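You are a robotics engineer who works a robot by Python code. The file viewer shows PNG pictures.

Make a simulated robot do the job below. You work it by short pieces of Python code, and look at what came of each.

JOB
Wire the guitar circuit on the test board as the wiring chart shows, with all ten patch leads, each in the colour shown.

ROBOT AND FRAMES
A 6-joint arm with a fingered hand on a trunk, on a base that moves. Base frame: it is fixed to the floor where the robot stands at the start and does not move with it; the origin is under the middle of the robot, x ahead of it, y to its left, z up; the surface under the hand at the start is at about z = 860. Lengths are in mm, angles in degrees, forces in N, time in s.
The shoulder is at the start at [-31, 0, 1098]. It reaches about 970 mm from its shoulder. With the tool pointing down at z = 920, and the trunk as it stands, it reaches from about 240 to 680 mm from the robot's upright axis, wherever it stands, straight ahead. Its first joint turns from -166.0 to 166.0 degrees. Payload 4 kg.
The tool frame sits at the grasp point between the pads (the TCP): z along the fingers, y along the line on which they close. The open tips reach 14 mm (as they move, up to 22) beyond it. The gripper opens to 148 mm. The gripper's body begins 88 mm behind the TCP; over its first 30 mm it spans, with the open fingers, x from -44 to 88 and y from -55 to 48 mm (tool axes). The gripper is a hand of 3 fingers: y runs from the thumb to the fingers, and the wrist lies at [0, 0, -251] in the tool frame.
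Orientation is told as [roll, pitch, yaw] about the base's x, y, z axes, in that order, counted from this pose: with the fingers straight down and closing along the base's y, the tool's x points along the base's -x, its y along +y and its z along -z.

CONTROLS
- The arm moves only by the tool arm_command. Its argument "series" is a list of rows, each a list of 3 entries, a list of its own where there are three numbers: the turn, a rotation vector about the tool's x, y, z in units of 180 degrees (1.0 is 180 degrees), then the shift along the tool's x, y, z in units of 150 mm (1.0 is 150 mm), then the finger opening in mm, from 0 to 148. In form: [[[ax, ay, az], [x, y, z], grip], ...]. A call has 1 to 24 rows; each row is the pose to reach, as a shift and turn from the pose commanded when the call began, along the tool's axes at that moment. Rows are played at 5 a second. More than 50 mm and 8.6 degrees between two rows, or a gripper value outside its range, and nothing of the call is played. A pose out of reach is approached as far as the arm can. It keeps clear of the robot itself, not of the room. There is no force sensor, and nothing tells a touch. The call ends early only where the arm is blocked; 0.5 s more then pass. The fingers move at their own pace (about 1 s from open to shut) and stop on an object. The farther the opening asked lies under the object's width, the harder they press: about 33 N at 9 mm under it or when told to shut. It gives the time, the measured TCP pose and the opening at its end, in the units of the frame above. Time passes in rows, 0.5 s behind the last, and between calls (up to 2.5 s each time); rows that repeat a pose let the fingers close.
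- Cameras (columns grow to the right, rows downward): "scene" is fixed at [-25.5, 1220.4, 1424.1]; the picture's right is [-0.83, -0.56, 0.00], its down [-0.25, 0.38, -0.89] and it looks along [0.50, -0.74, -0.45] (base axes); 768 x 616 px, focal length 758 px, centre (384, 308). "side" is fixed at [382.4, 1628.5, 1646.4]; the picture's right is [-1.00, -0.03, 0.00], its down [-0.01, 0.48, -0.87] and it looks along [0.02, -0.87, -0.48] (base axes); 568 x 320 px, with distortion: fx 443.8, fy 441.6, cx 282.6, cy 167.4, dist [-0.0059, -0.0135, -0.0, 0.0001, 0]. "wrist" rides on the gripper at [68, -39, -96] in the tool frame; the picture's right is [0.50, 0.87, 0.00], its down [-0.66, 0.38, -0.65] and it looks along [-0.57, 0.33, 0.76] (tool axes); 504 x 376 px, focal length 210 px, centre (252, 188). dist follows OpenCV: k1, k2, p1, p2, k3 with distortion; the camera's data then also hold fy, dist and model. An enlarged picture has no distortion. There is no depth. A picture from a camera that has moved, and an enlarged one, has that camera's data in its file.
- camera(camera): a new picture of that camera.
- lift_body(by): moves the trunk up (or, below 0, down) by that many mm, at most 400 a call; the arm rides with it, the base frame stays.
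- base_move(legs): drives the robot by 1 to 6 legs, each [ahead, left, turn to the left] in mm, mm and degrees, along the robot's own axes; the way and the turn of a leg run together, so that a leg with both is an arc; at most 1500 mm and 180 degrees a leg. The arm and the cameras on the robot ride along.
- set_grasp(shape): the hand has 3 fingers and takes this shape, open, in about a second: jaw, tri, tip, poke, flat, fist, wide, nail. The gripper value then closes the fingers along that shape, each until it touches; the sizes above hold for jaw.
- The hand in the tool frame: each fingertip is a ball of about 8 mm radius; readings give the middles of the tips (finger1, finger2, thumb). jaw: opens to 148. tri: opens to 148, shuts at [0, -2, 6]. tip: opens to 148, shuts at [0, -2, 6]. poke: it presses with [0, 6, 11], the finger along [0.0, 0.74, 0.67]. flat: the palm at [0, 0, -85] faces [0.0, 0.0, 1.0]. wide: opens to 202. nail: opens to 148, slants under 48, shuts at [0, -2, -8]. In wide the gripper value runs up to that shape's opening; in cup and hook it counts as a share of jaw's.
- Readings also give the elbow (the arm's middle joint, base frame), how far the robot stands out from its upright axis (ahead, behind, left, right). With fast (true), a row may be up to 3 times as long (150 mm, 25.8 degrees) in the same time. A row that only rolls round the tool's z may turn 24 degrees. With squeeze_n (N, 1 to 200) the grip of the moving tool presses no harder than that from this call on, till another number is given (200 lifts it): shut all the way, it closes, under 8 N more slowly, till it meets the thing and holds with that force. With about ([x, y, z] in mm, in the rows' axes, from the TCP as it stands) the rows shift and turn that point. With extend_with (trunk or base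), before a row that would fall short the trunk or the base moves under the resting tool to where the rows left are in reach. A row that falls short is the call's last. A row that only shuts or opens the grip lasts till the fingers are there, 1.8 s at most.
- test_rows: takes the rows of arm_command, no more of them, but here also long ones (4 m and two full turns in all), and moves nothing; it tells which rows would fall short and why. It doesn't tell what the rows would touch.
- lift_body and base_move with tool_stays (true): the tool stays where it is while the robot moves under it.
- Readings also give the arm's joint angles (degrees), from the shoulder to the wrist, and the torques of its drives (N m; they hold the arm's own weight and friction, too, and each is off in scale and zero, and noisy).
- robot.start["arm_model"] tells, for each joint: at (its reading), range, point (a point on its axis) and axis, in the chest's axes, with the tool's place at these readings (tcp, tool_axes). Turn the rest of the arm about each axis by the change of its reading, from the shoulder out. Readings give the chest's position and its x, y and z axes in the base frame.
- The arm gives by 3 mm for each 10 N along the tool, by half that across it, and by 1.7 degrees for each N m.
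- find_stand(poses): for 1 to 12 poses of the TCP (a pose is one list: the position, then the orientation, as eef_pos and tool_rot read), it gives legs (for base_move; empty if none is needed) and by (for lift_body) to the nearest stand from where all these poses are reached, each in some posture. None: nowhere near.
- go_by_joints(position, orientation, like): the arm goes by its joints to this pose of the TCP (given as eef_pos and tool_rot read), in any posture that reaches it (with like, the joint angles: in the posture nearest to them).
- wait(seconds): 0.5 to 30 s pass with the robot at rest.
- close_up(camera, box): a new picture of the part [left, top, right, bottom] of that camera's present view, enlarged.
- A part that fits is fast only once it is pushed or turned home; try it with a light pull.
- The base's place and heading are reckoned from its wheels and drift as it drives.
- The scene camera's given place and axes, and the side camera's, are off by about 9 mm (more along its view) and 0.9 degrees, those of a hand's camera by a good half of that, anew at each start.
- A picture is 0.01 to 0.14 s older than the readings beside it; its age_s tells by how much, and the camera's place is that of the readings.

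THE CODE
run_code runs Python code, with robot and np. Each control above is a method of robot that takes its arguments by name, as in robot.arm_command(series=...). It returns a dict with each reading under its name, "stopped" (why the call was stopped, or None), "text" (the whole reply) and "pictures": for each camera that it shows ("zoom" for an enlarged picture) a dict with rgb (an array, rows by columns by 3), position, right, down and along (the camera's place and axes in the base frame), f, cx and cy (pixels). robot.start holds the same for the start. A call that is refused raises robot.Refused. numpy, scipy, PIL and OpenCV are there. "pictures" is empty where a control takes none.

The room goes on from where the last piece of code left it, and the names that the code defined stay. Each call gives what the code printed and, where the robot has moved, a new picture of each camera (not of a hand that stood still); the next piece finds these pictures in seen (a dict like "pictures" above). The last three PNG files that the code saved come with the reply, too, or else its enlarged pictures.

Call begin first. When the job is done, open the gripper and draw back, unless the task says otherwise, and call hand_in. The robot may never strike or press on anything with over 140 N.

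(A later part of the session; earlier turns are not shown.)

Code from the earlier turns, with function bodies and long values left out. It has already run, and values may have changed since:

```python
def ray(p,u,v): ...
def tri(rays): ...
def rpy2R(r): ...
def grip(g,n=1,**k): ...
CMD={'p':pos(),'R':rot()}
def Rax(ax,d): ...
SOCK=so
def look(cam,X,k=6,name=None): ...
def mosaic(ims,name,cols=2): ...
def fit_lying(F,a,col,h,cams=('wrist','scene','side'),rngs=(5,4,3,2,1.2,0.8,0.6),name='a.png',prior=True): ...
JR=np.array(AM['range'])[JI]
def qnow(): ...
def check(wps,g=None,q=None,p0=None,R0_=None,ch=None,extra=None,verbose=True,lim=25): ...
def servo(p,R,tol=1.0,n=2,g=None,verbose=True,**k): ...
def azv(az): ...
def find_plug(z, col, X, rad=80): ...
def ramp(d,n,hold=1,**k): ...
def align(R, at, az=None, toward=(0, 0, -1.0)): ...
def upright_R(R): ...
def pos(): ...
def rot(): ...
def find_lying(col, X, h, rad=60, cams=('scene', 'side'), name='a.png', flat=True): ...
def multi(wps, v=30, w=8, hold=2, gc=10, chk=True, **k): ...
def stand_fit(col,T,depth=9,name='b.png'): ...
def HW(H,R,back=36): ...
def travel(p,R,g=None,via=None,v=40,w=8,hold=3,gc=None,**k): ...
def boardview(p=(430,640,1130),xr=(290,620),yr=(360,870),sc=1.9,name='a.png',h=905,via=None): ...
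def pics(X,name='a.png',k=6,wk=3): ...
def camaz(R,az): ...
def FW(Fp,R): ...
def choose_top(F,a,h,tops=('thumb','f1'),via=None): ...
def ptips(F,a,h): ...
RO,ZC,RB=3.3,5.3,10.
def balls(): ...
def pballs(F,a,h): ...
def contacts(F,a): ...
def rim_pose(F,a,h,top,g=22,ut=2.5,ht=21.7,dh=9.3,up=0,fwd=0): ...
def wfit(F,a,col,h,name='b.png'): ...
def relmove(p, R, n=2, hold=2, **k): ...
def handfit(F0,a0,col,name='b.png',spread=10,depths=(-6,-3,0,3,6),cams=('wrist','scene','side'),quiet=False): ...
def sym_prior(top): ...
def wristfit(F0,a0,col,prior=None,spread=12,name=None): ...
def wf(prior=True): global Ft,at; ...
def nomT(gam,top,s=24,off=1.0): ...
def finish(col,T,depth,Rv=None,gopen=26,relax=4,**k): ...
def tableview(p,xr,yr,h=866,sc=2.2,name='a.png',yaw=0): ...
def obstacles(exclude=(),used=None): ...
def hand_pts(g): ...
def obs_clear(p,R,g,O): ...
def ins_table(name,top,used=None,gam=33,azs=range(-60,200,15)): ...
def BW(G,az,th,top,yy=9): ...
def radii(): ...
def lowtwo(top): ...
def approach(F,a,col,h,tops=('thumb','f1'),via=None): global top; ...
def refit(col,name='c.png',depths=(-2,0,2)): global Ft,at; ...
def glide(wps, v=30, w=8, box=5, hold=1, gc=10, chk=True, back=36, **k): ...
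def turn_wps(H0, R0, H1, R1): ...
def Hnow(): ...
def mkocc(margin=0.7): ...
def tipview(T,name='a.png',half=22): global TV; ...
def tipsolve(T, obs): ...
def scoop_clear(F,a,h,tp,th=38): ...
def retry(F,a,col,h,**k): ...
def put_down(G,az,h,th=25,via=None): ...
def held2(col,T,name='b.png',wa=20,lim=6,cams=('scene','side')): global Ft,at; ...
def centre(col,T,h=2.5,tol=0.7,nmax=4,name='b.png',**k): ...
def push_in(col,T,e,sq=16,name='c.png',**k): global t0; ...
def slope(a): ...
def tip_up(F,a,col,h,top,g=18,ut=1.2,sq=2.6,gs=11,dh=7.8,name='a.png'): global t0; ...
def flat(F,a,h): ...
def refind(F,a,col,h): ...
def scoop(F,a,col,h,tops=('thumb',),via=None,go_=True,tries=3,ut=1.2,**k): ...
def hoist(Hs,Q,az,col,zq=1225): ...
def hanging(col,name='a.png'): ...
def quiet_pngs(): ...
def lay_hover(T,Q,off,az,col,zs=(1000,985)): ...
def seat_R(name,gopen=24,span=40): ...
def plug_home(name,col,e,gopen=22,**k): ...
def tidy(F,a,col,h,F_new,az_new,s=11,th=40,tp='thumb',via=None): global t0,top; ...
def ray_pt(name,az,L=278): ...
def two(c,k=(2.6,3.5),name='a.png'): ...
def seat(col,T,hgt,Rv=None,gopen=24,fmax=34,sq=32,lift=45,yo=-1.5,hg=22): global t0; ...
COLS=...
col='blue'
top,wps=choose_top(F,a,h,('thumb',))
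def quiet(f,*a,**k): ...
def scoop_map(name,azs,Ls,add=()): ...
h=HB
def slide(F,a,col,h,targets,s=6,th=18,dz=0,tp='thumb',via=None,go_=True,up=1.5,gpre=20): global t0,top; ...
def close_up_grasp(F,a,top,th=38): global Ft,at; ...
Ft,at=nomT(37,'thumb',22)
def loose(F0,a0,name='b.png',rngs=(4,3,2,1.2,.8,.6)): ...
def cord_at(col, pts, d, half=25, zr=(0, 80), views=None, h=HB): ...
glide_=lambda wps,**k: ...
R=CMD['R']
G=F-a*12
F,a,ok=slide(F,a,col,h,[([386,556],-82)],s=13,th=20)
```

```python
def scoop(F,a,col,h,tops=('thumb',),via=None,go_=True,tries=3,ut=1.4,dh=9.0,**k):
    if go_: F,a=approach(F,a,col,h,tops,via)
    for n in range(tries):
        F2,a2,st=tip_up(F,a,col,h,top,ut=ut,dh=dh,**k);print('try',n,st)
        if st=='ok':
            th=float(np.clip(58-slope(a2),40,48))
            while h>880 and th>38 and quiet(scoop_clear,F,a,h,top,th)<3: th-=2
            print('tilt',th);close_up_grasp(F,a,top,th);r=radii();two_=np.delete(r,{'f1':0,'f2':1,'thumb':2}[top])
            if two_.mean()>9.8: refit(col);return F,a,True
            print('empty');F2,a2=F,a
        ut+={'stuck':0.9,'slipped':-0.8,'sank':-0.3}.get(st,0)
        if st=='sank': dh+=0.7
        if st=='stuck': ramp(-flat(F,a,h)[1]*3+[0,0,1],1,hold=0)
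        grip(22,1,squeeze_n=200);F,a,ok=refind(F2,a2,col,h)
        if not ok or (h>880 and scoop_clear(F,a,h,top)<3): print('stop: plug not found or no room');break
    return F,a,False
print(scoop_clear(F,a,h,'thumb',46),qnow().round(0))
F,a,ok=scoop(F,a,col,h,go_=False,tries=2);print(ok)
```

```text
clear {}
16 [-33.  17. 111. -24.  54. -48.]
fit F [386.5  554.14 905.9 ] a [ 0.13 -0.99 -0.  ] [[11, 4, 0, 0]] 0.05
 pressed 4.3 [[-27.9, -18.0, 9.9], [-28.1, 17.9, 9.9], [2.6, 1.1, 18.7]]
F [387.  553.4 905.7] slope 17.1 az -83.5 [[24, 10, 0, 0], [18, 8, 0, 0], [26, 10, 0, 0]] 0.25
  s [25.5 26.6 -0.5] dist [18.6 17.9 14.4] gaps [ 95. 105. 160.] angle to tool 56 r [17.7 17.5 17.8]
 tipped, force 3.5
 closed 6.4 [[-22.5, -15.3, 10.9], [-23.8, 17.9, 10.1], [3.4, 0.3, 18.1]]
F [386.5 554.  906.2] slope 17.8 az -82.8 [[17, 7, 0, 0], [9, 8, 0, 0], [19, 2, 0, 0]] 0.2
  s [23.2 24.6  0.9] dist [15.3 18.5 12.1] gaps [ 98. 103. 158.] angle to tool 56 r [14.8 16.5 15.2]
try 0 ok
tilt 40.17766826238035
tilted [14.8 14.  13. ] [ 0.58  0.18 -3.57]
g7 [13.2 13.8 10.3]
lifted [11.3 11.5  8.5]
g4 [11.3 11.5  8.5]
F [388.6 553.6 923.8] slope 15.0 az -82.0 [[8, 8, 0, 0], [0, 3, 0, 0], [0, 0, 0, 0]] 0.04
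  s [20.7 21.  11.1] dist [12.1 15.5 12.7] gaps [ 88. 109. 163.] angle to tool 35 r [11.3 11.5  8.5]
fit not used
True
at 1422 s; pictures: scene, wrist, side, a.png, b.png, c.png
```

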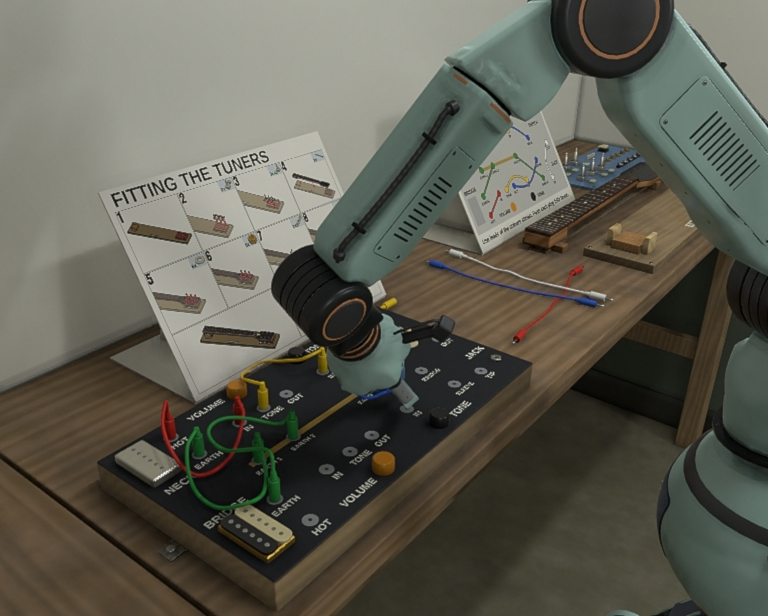

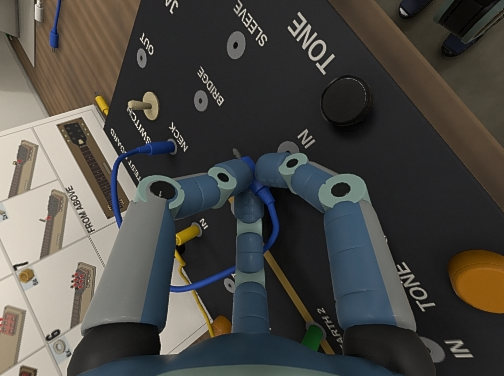

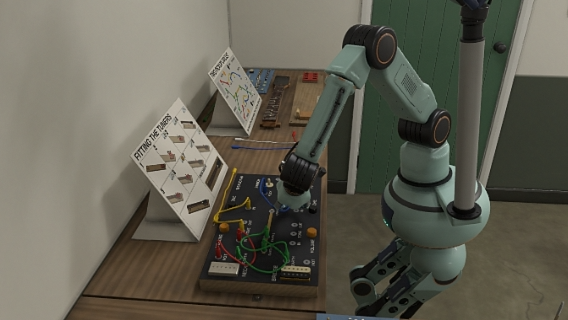

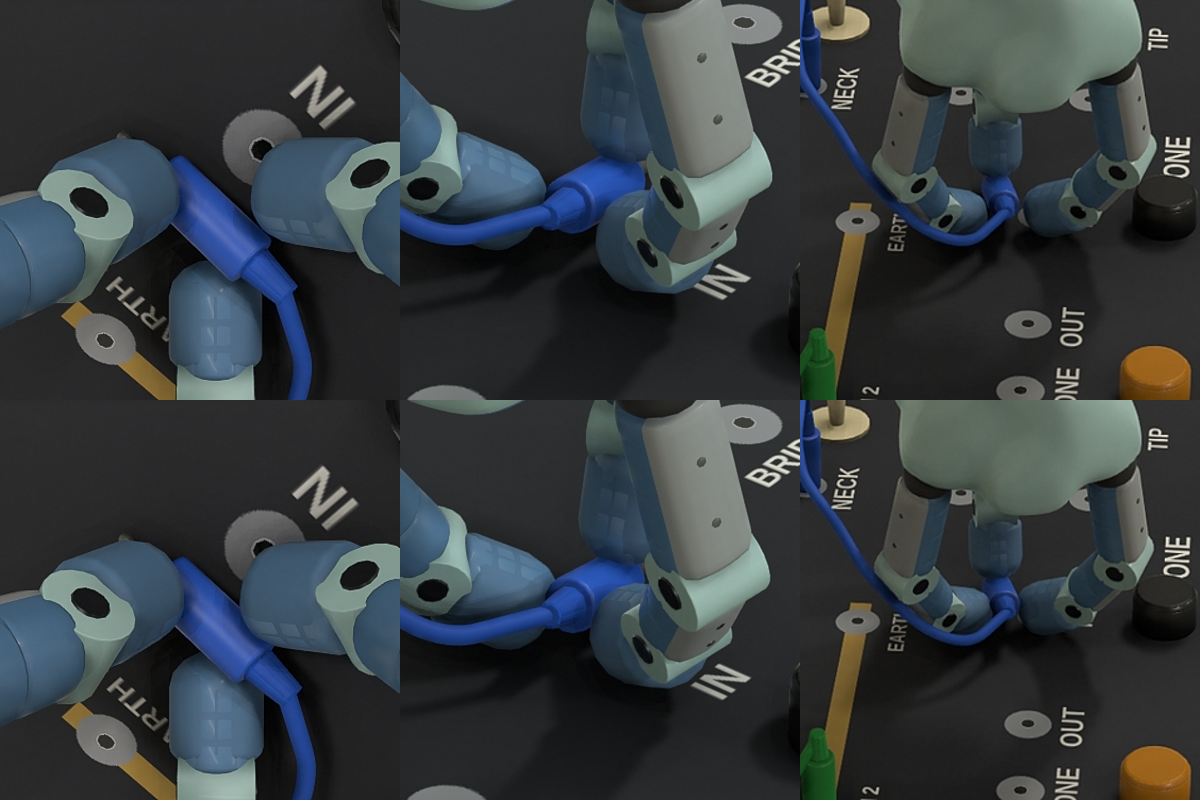

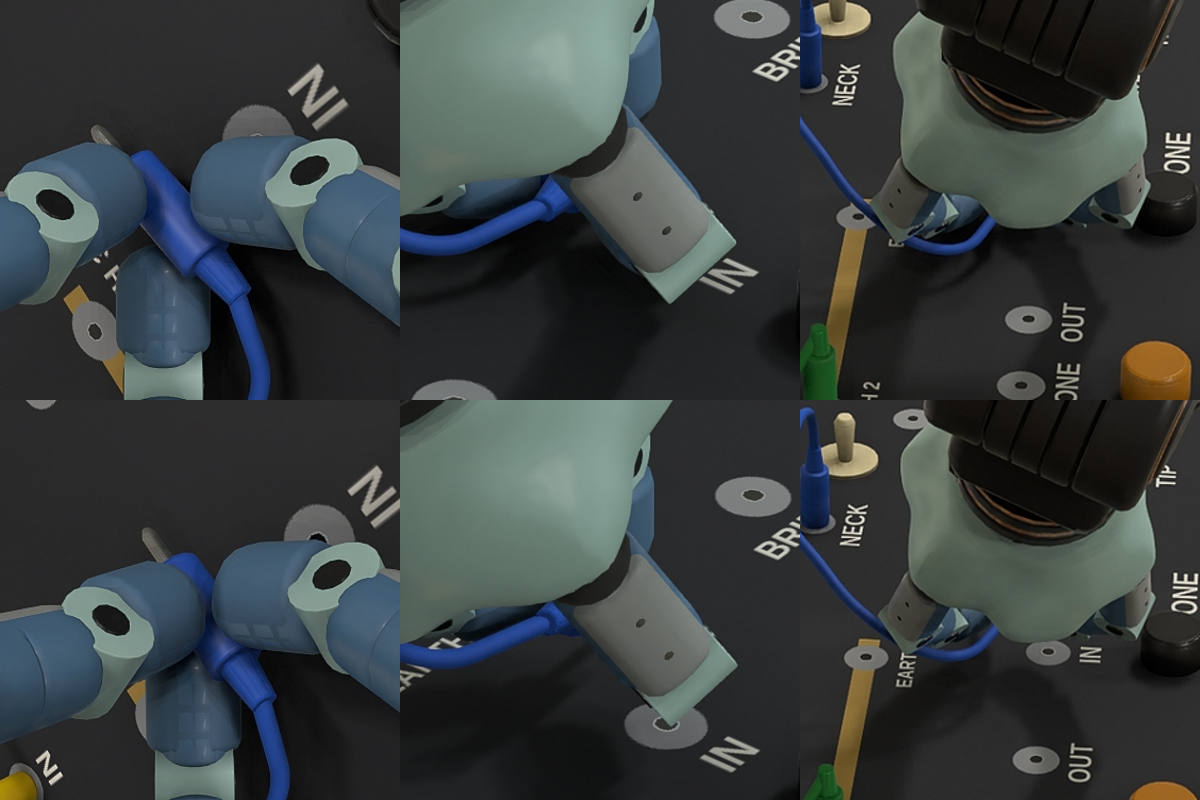

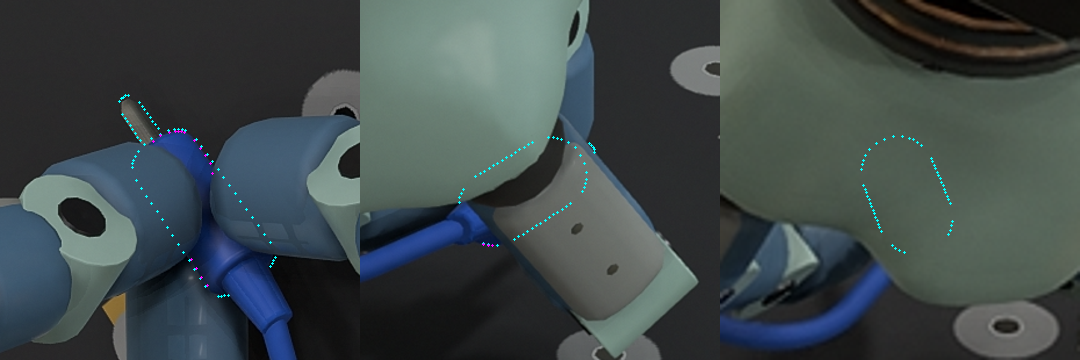

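```python
T=SOCK['NV_OUT']
Rv0=upright_R(rot());Ri=align(rot(),at,45);Rv1=upright_R(Ri)
wps=[HW([392,590,965],rot()),HW([430,600,995],Rv0),HW([475,610,998],Rv1),HW([505,620,990],Ri)]
ok,c,q=check(wps+[FW(T+[0,0,25.7],Ri)],g=10);print(ok)
if ok:
    glide(wps,v=22,w=8,box=2,hold=1,squeeze_n=12);print(radii());two([490,570,940]);refit(col)
```

```text
0 q [-42.  28. 101. -39.  75. -33.]  {}
1 q [-23.  16. 104.  -4.  52. -71.]  {}
2 q [-23.  20.  96.  -4.  55. -18.]  {}
3 q [-15.  14. 119.  63.  16. -87.]  {}
4 q [-15.  18. 118.  74.  14. -99.]  {}
True
[11.3 11.5  8.5]
F [504.7 619.3 956.9] slope 87.7 az 59.4 [[5, 7, 0, 0], [2, 13, 0, 0], [8, 9, 0, 0]] 0.2
  s [21.  21.8 12.3] dist [12.6 14.8 14.3] gaps [ 86. 100. 174.] angle to tool 33 r [11.3 11.5  8.5]
at 1427 s; pictures: scene, wrist, side, a.png, c.png
```

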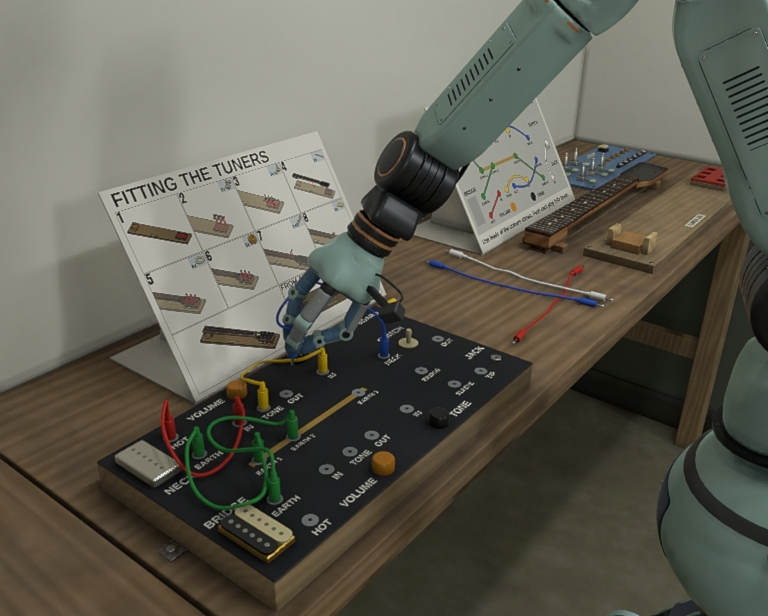

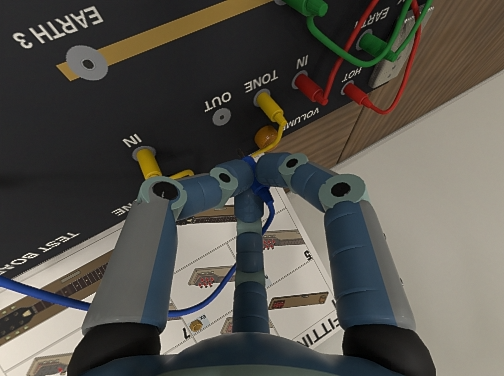

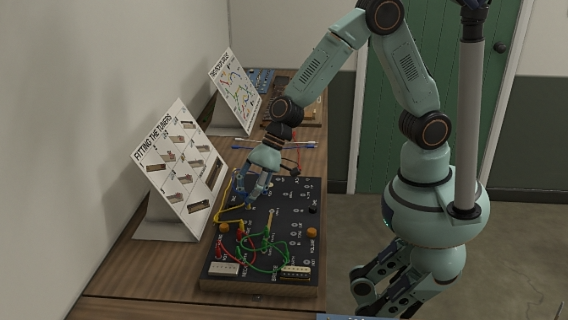

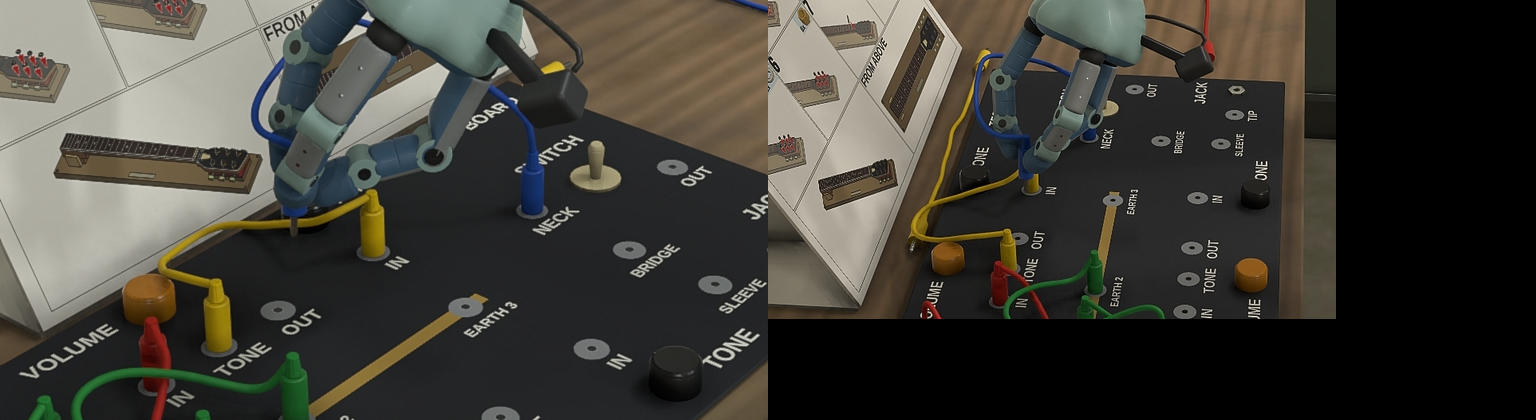

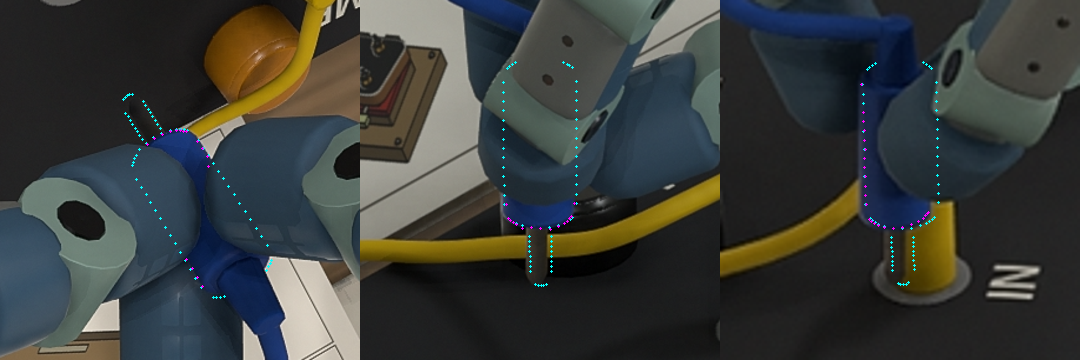

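```python
Ri=align(rot(),at,57);p,R=FW(T+[0,0,6],Ri)
print({k:round(v) for k,v in obs_clear(p,R,22,obstacles(['NV_OUT'])).items() if v<20})
glide([FW(T+[0,0,25.7],Ri)],v=14,box=2,hold=2)
F,a,e,ok=centre(col,T);print(ok,e,radii());tipview(T)
```

```text
{'NT_IN': 16, 'NV_TONE': 13}
tip-hole [ 4.3  0.3 10.6] a [ 0.04 -0.   -1.  ] [17 24] 0.1 sd [0.2  0.28 0.16] shift [ 1.2  0.5 -1.4] 
tip-hole [-0.6 -0.5  4.8] a [ 0. -0. -1.] [16 23] 0.07 sd [0.12 0.16 0.12] shift [-1.4 -0.4  1.4] 
tip-hole [0.5 0.3 2.4] a [ 0.01 -0.   -1.  ] [18 24] 0.08 sd [0.11 0.16 0.11] shift [ 1.7  1.2 -1.5] 
True [0.5  0.31 2.36] [11.3 11.5  7.4]
at 1430 s; pictures: scene, wrist, side, b.png, a.png
```

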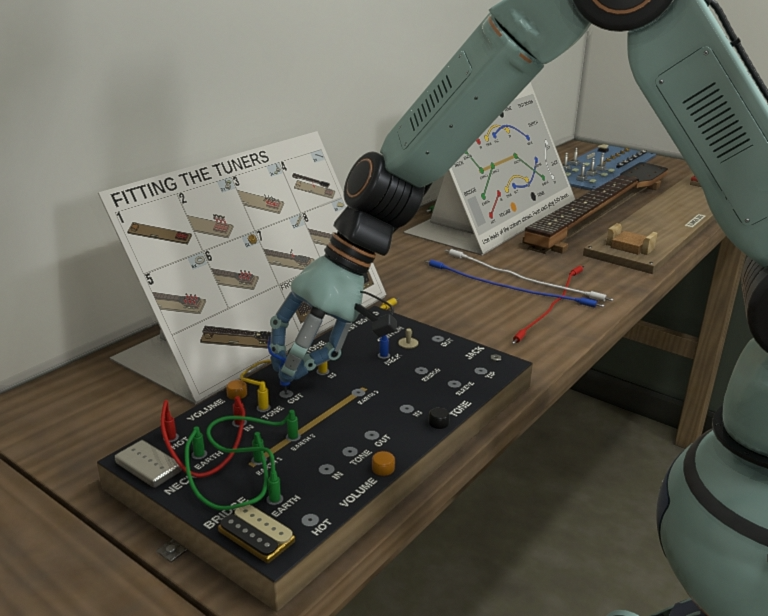

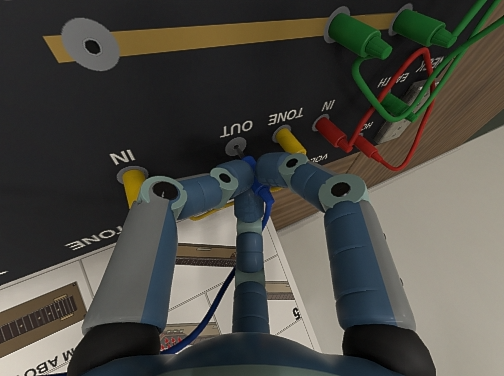

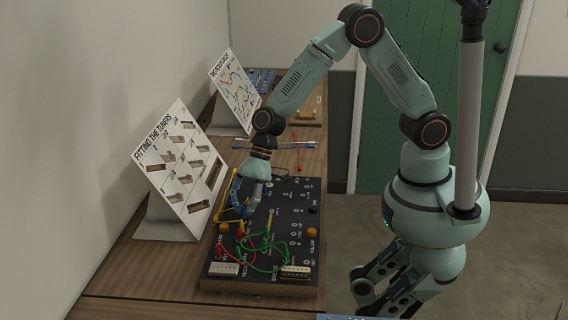

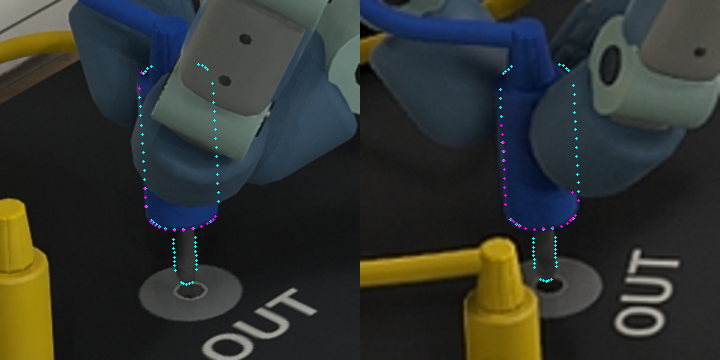

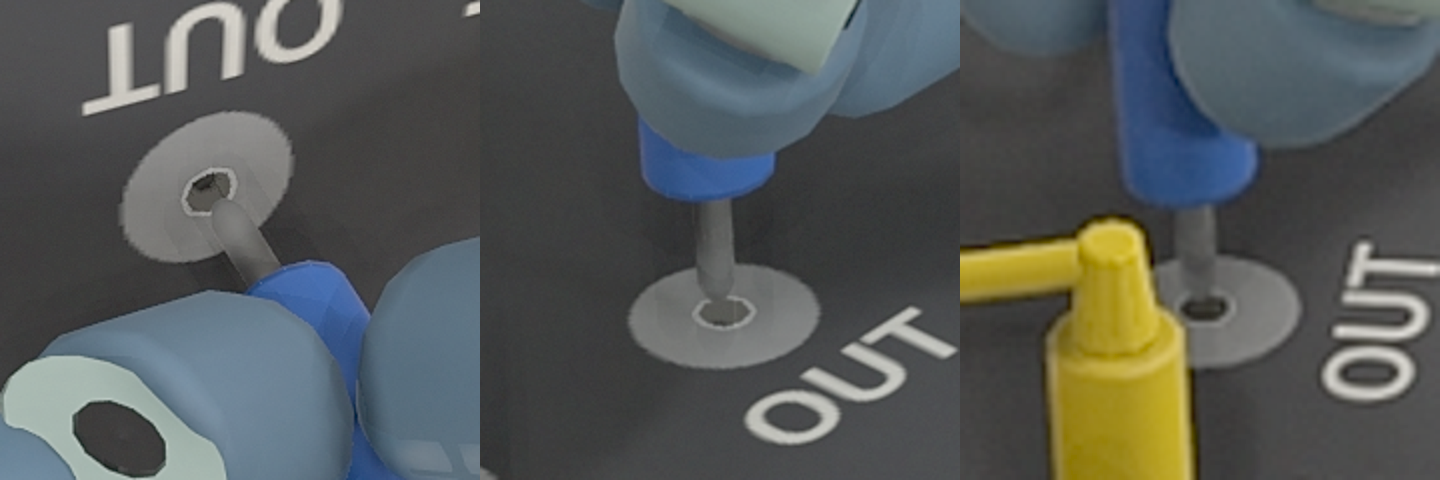

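```python
ok=plug_home('NV_OUT',col,e);print(ok)
```

```text
tip-hole [ 0.3 -0.5 -3. ] a [-0. -0. -1.] [18 22] 0.16 sd [0.16 0.24 0.11] shift [-1.3 -0.1  1.5] 
    [-0.22  0.23  2.55]
tip-hole [ 0.  -0.1 -4.1] a [-0.14 -0.08 -0.99] [27 24] 0.25 sd [0.2  0.27 0.09] shift [2.1 0.2 3.1] 
    [-0.42 -0.41  6.33]
tip-hole [-0.8 -0.2 -5.6] a [-0.2  -0.12 -0.97] [15 14] 0.17 sd [0.5  0.57 0.23] shift [0.9 1.4 4.2] 
    [-2.19 -2.11  1.94]
seat yaw 10 clear 10.4 NV_TONE
  standing: front height 12.13 a [-0.   -0.16 -0.99] [[0, 3, 0, 0], [3, 5, 0, 0]] 0.4
   grip force [-0.2  0.4 -0.3] [6.2 6.3 6.2]
  standing: front height 12.18 a [ 0.05 -0.23 -0.97] [[0, 4, 0, 0], [3, 6, 0, 0]] 0.48
   grip force [-0.   0.6  0.2] [6.2 6.3 5.6]
  standing: front height 12.06 a [-0.   -0.16 -0.99] [[0, 3, 0, 0], [5, 5, 0, 0]] 0.41
   grip force [0.  0.2 0.3] [6.2 6.3 5.6]
  standing: front height 9.48 a [ 0.11 -0.01 -0.99] [[0, 2, 0, 0], [1, 7, 0, 0]] 0.34
   force [-0.1  0.3  1.6] slip 12.4
  standing: front height -2.92 a [ 0.   -0.03 -1.  ] [[18, 7, 0, 0], [1, 0, 0, 0]] 3.18
False
at 1443 s; pictures: scene, wrist, side, a.png, c.png, b.png
```

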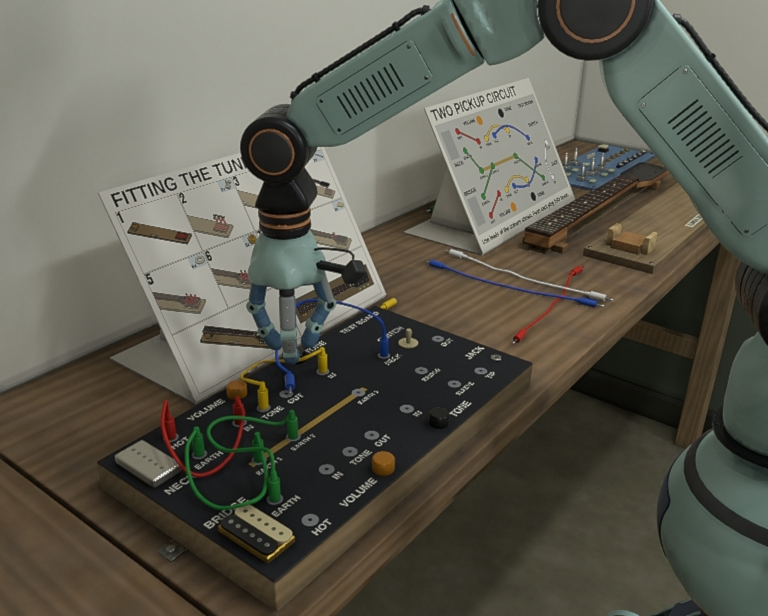

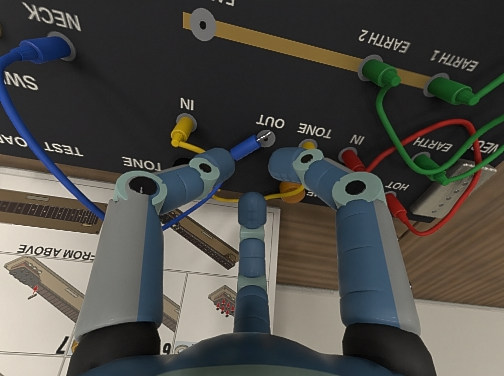

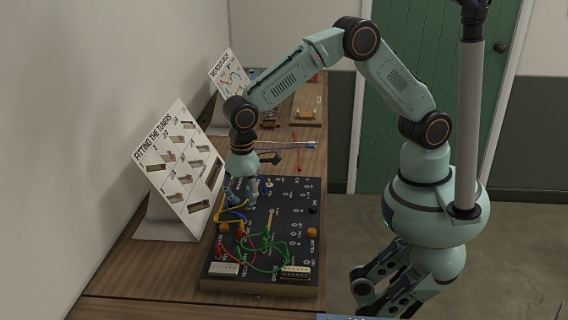

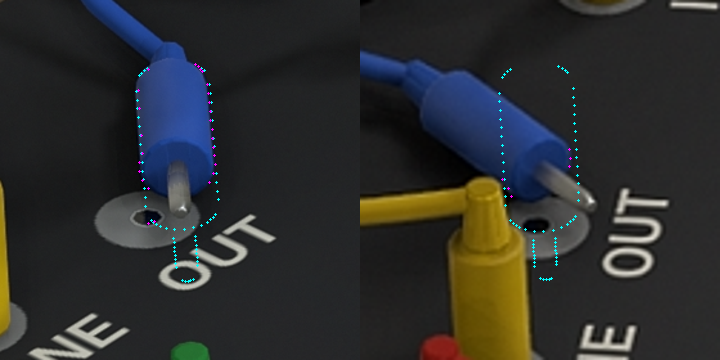

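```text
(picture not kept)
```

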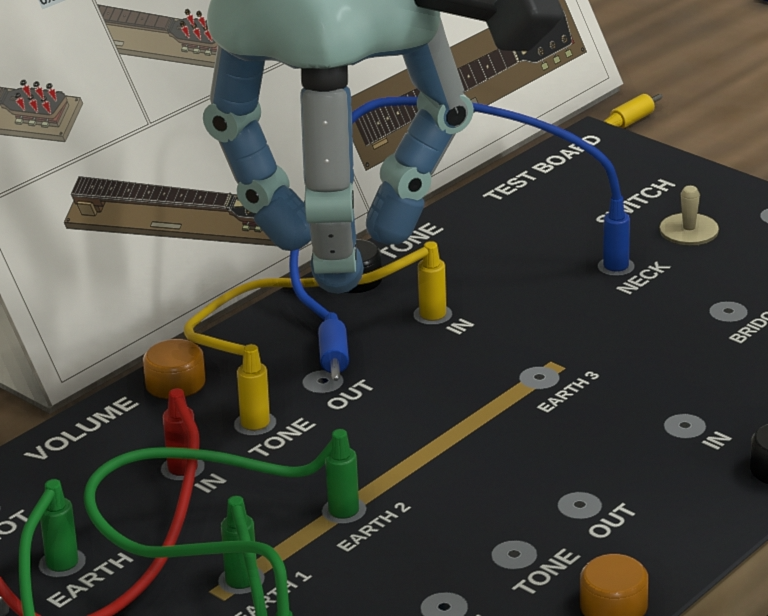

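```python
ramp([-15,10,60],3,hold=0,g=40)
im=boardview((480,570,1110),(380,640),(420,720),2.8,'a.png');two([520,560,930],k=(3.5,4.5),name='b.png')
for n in ['NV_TONE','NT_IN','SW_NECK']: print(n,end='');stand_fit(COLS[n],SOCK[n],13.7,name=None)
C=cord_at('blue',[(490,490),(510,505),(530,525),(545,545)],azv(45),half=35,zr=(0,110))
```

```text
NV_TONE  standing: front height 0.06 a [ 0.02 -0.01 -1.  ] [[28, 21, 0, 0], [24, 12, 0, 0]] 0.21
NT_IN  standing: front height 0.45 a [ 0.03 -0.04 -1.  ] [[28, 20, 0, 0], [24, 17, 0, 0]] 0.15
SW_NECK  standing: front height 0.51 a [ 0.02 -0.03 -1.  ] [[28, 21, 0, 0], [26, 19, 0, 0]] 0.12
[488.4 491.6 972. ] score 0.94 spread [1.  1.  1.1]
[508.9 506.1 980.9] score 0.94 spread [1.  1.  1.1]
[534.6 520.4 984.2] score 0.94 spread [1.  1.  1.3]
[555.1 534.9 983.3] score 0.77 spread [1.1 1.1 1.5]
at 1446 s; pictures: scene, wrist, side, a.png, b.png
```

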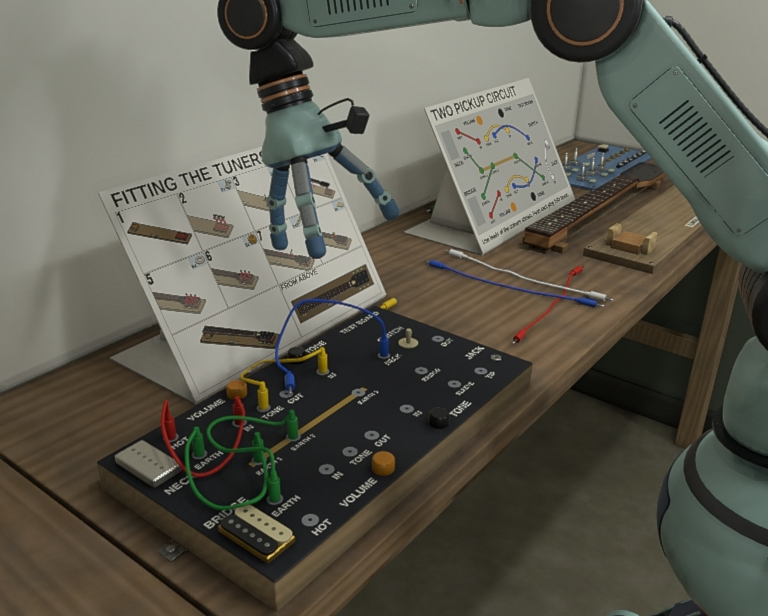

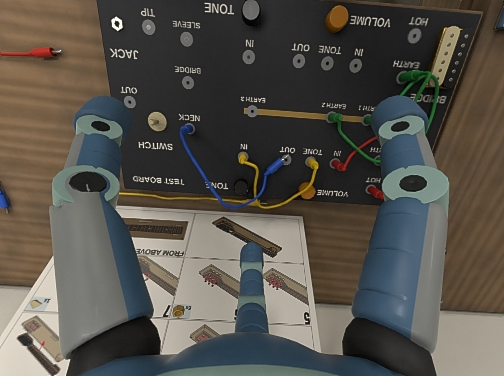

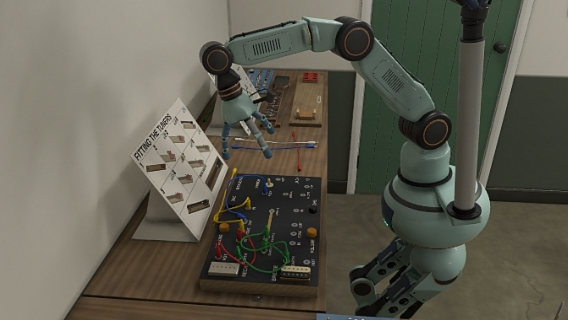

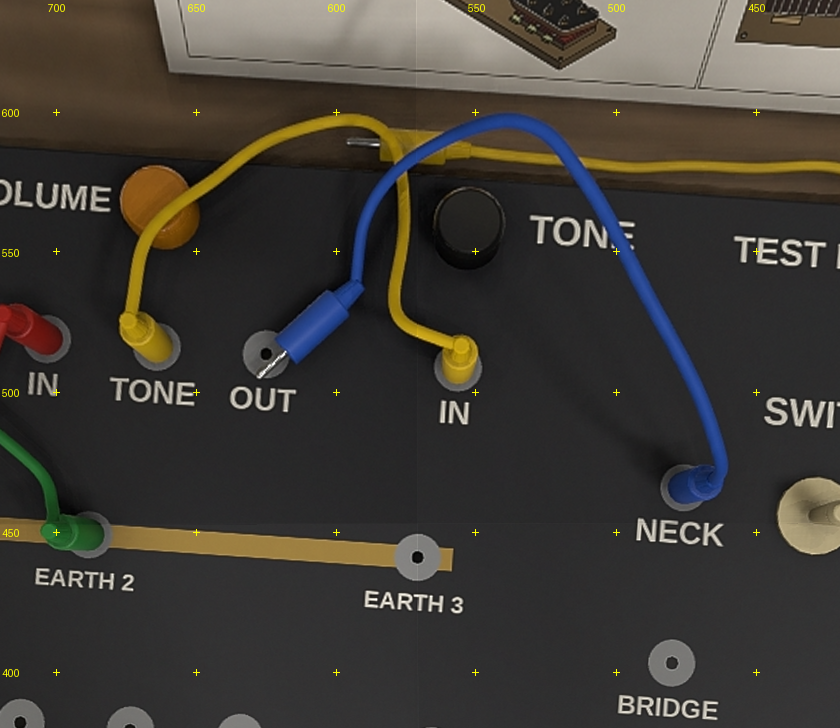

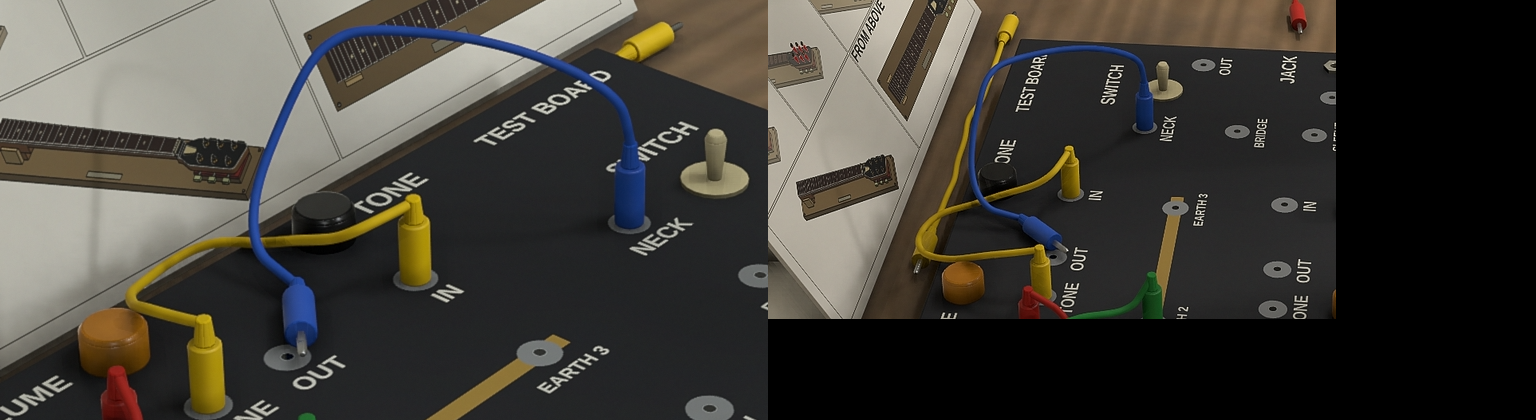

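```python
R=rpy2R([0,0,-148]);p=np.array([523,511,983-16+ZC])
travel(p+[0,0,60],R,g=44,squeeze_n=200,hold=3);servo(p+[0,0,60],R,verbose=False);ramp([0,0,-60],4,hold=1)
grip(0,3,squeeze_n=12);print(radii());i1=pics(p,None,k=4,wk=2)
c0=SOCK['SW_NECK'][:2]
wps=[(np.r_[c0+azv(34+d)[:2]*(70+d*.25),p[2]+min(d,20)*.5],Rax('z',d)@R) for d in (15,30,45,60,72)]
multi(wps,v=10,w=6,hold=4,verbose=False);mosaic(i1,'b.png',3);two([430,580,930],k=(3,4))
```

```text
[6.9 6.4 5.9]
at 1459 s; pictures: scene, wrist, side, b.png, a.png
```

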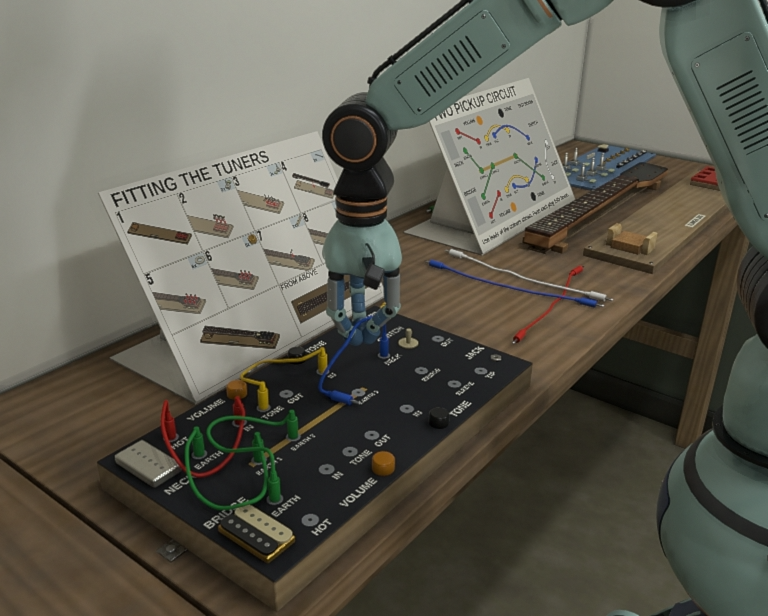

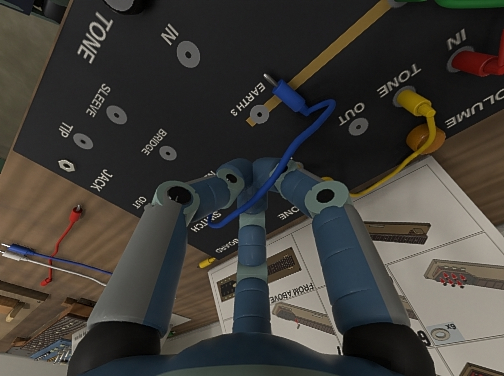

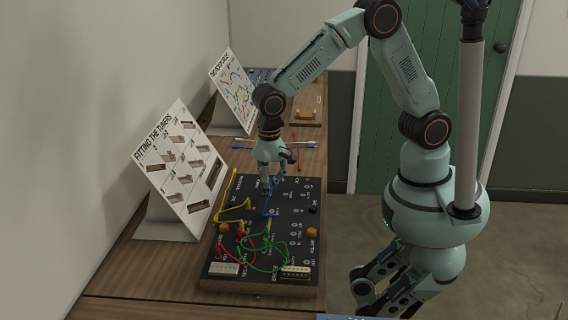

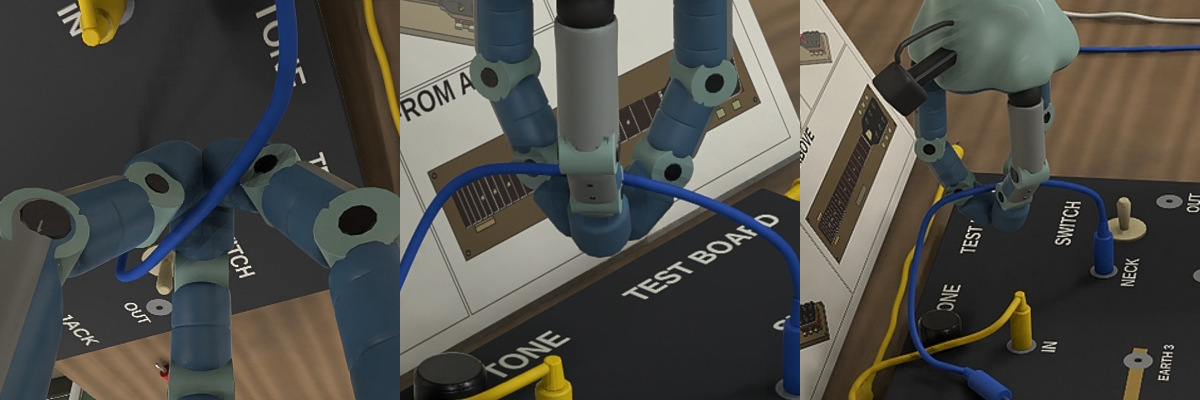

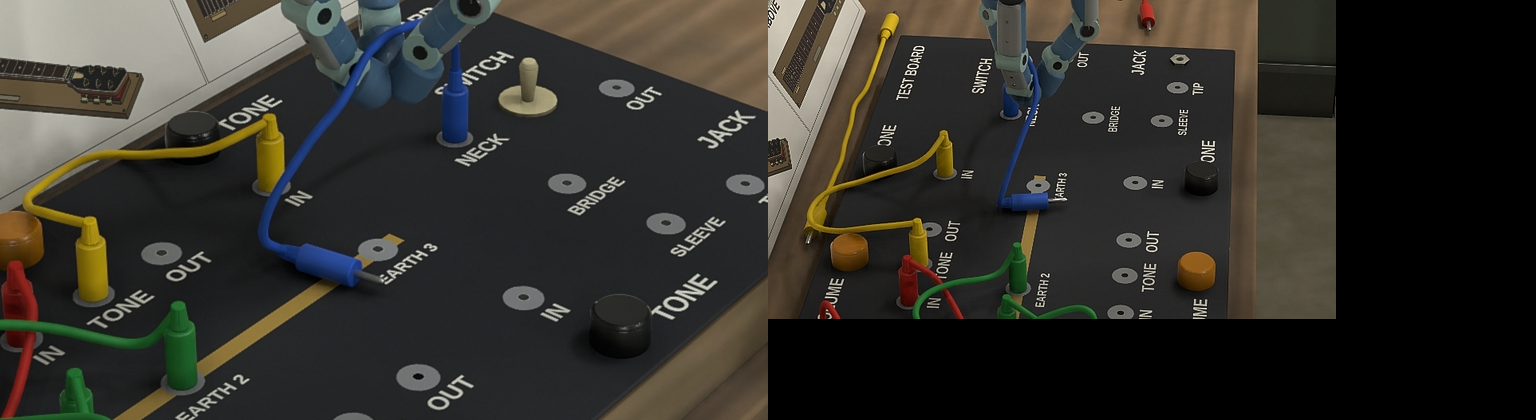

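```python
grip(34,3,squeeze_n=200);ramp([0,0,75],5,hold=2)
F,a=find_lying(col,[440,597],h+6,rad=40,name=None);two([430,580,930],k=(3,4))
for Fx in ([400,600],[385,620],[375,640],[385,660],[375,680]):
    print(Fx,[(z,quiet(scoop_clear,np.r_[Fx,h+6],azv(z),h,'thumb',50)) for z in (105,120,135,150,165,180,195)])
G=F-a*13;G[2]=h+10;print({k:round(v) for k,v in obs_clear(*BW(G,np.degrees(np.arctan2(a[1],a[0])),20,'thumb',yy=10.5),20,obstacles()).items() if v<25})
```

```text
fit F [398.2  602.69 905.38] a [-0.82 -0.58 -0.  ] [[6, 9, 0, 0], [28, 21, 0, 0]] 0.32
az -145
[400, 600] [(105, 27), (120, 22), (135, 16), (150, 18), (165, 18), (180, 16), (195, 17)]
[385, 620] [(105, 24), (120, 35), (135, 31), (150, 21), (165, 26), (180, 12), (195, 0)]
[375, 640] [(105, 10), (120, 28), (135, 32), (150, 26), (165, 11), (180, -4), (195, -1)]
[385, 660] [(105, 22), (120, 32), (135, 23), (150, 8), (165, -4), (180, -7), (195, 10)]
[375, 680] [(105, 21), (120, 21), (135, 7), (150, -7), (165, -5), (180, 9), (195, 2)]
{}
at 1463 s; pictures: scene, wrist, side, a.png
```

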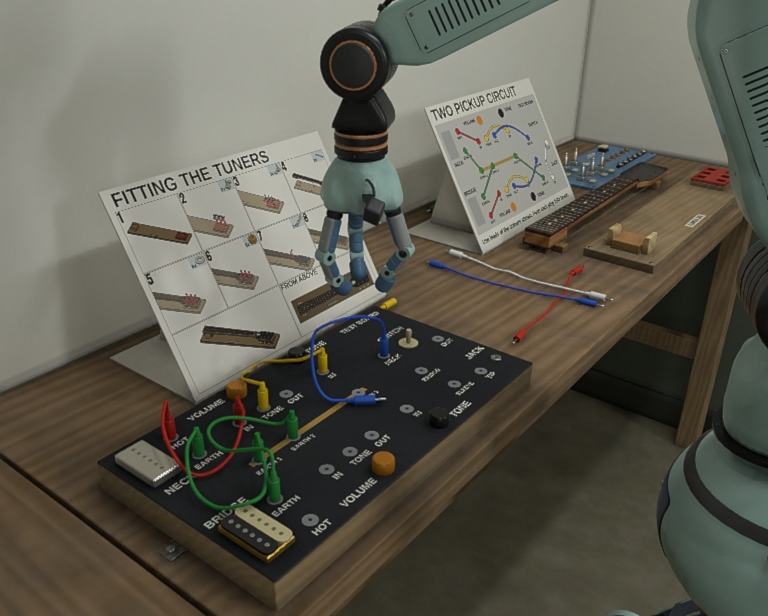

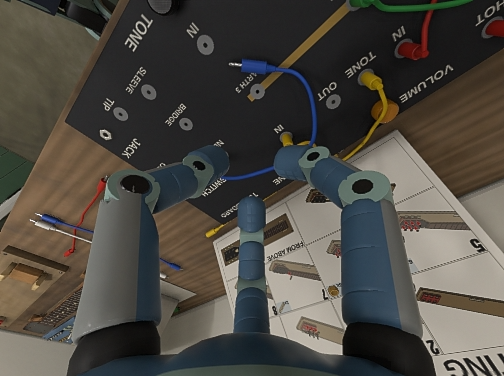

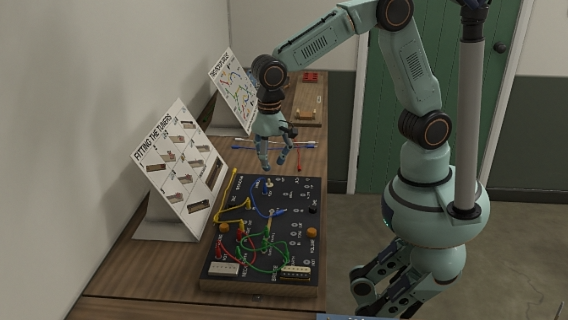

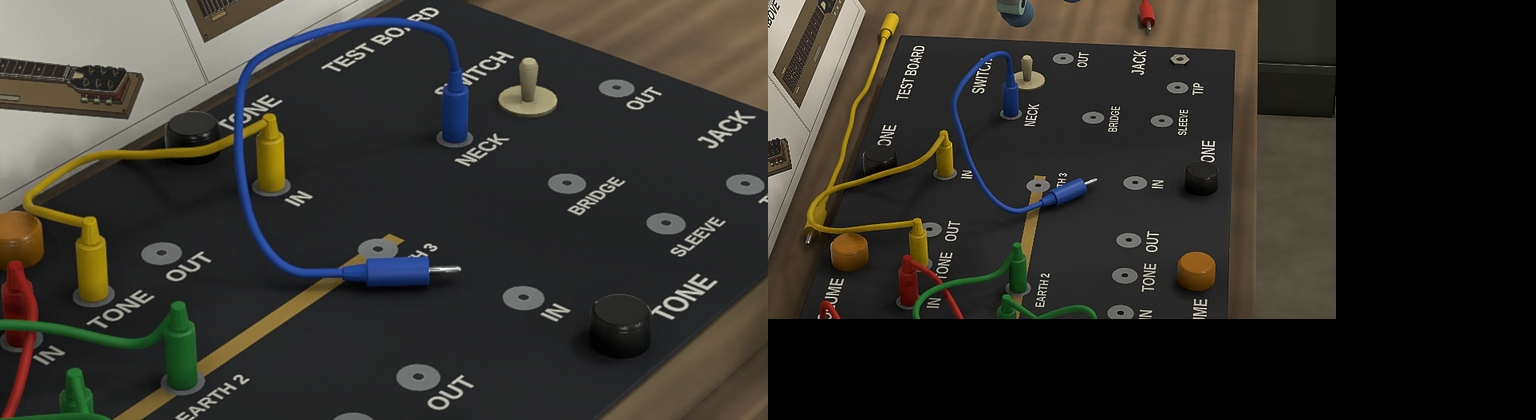

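```python
im=boardview((430,590,1090),(330,580),(440,720),3,'a.png')
c=tri([ray(q,*find_plug(q,col,np.array([415,595,908.]),35)) for q in [look('scene',[415,595,908],5),look('side',[415,595,908],5),look('wrist',[415,595,908],3)]]);print(c)
F,a,info=fit_lying(c[0]+azv(-150)*13,azv(-150),col,0,prior=False,name='b.png',rngs=(8,6,4,3,2,1.2,.8,.6))
```

```text
(array([419.37, 588.25, 906.66]), [np.float64(0.7677590475022452), np.float64(0.43280875892290865), np.float64(0.4652080638338463)])
fit F [408.11 579.41 906.89] a [-0.79 -0.62  0.  ] [[28, 16, 0, 0], [28, 16, 0, 0], [28, 19, 0, 0]] 0.26
at 1466 s; pictures: scene, wrist, side, a.png, b.png
```

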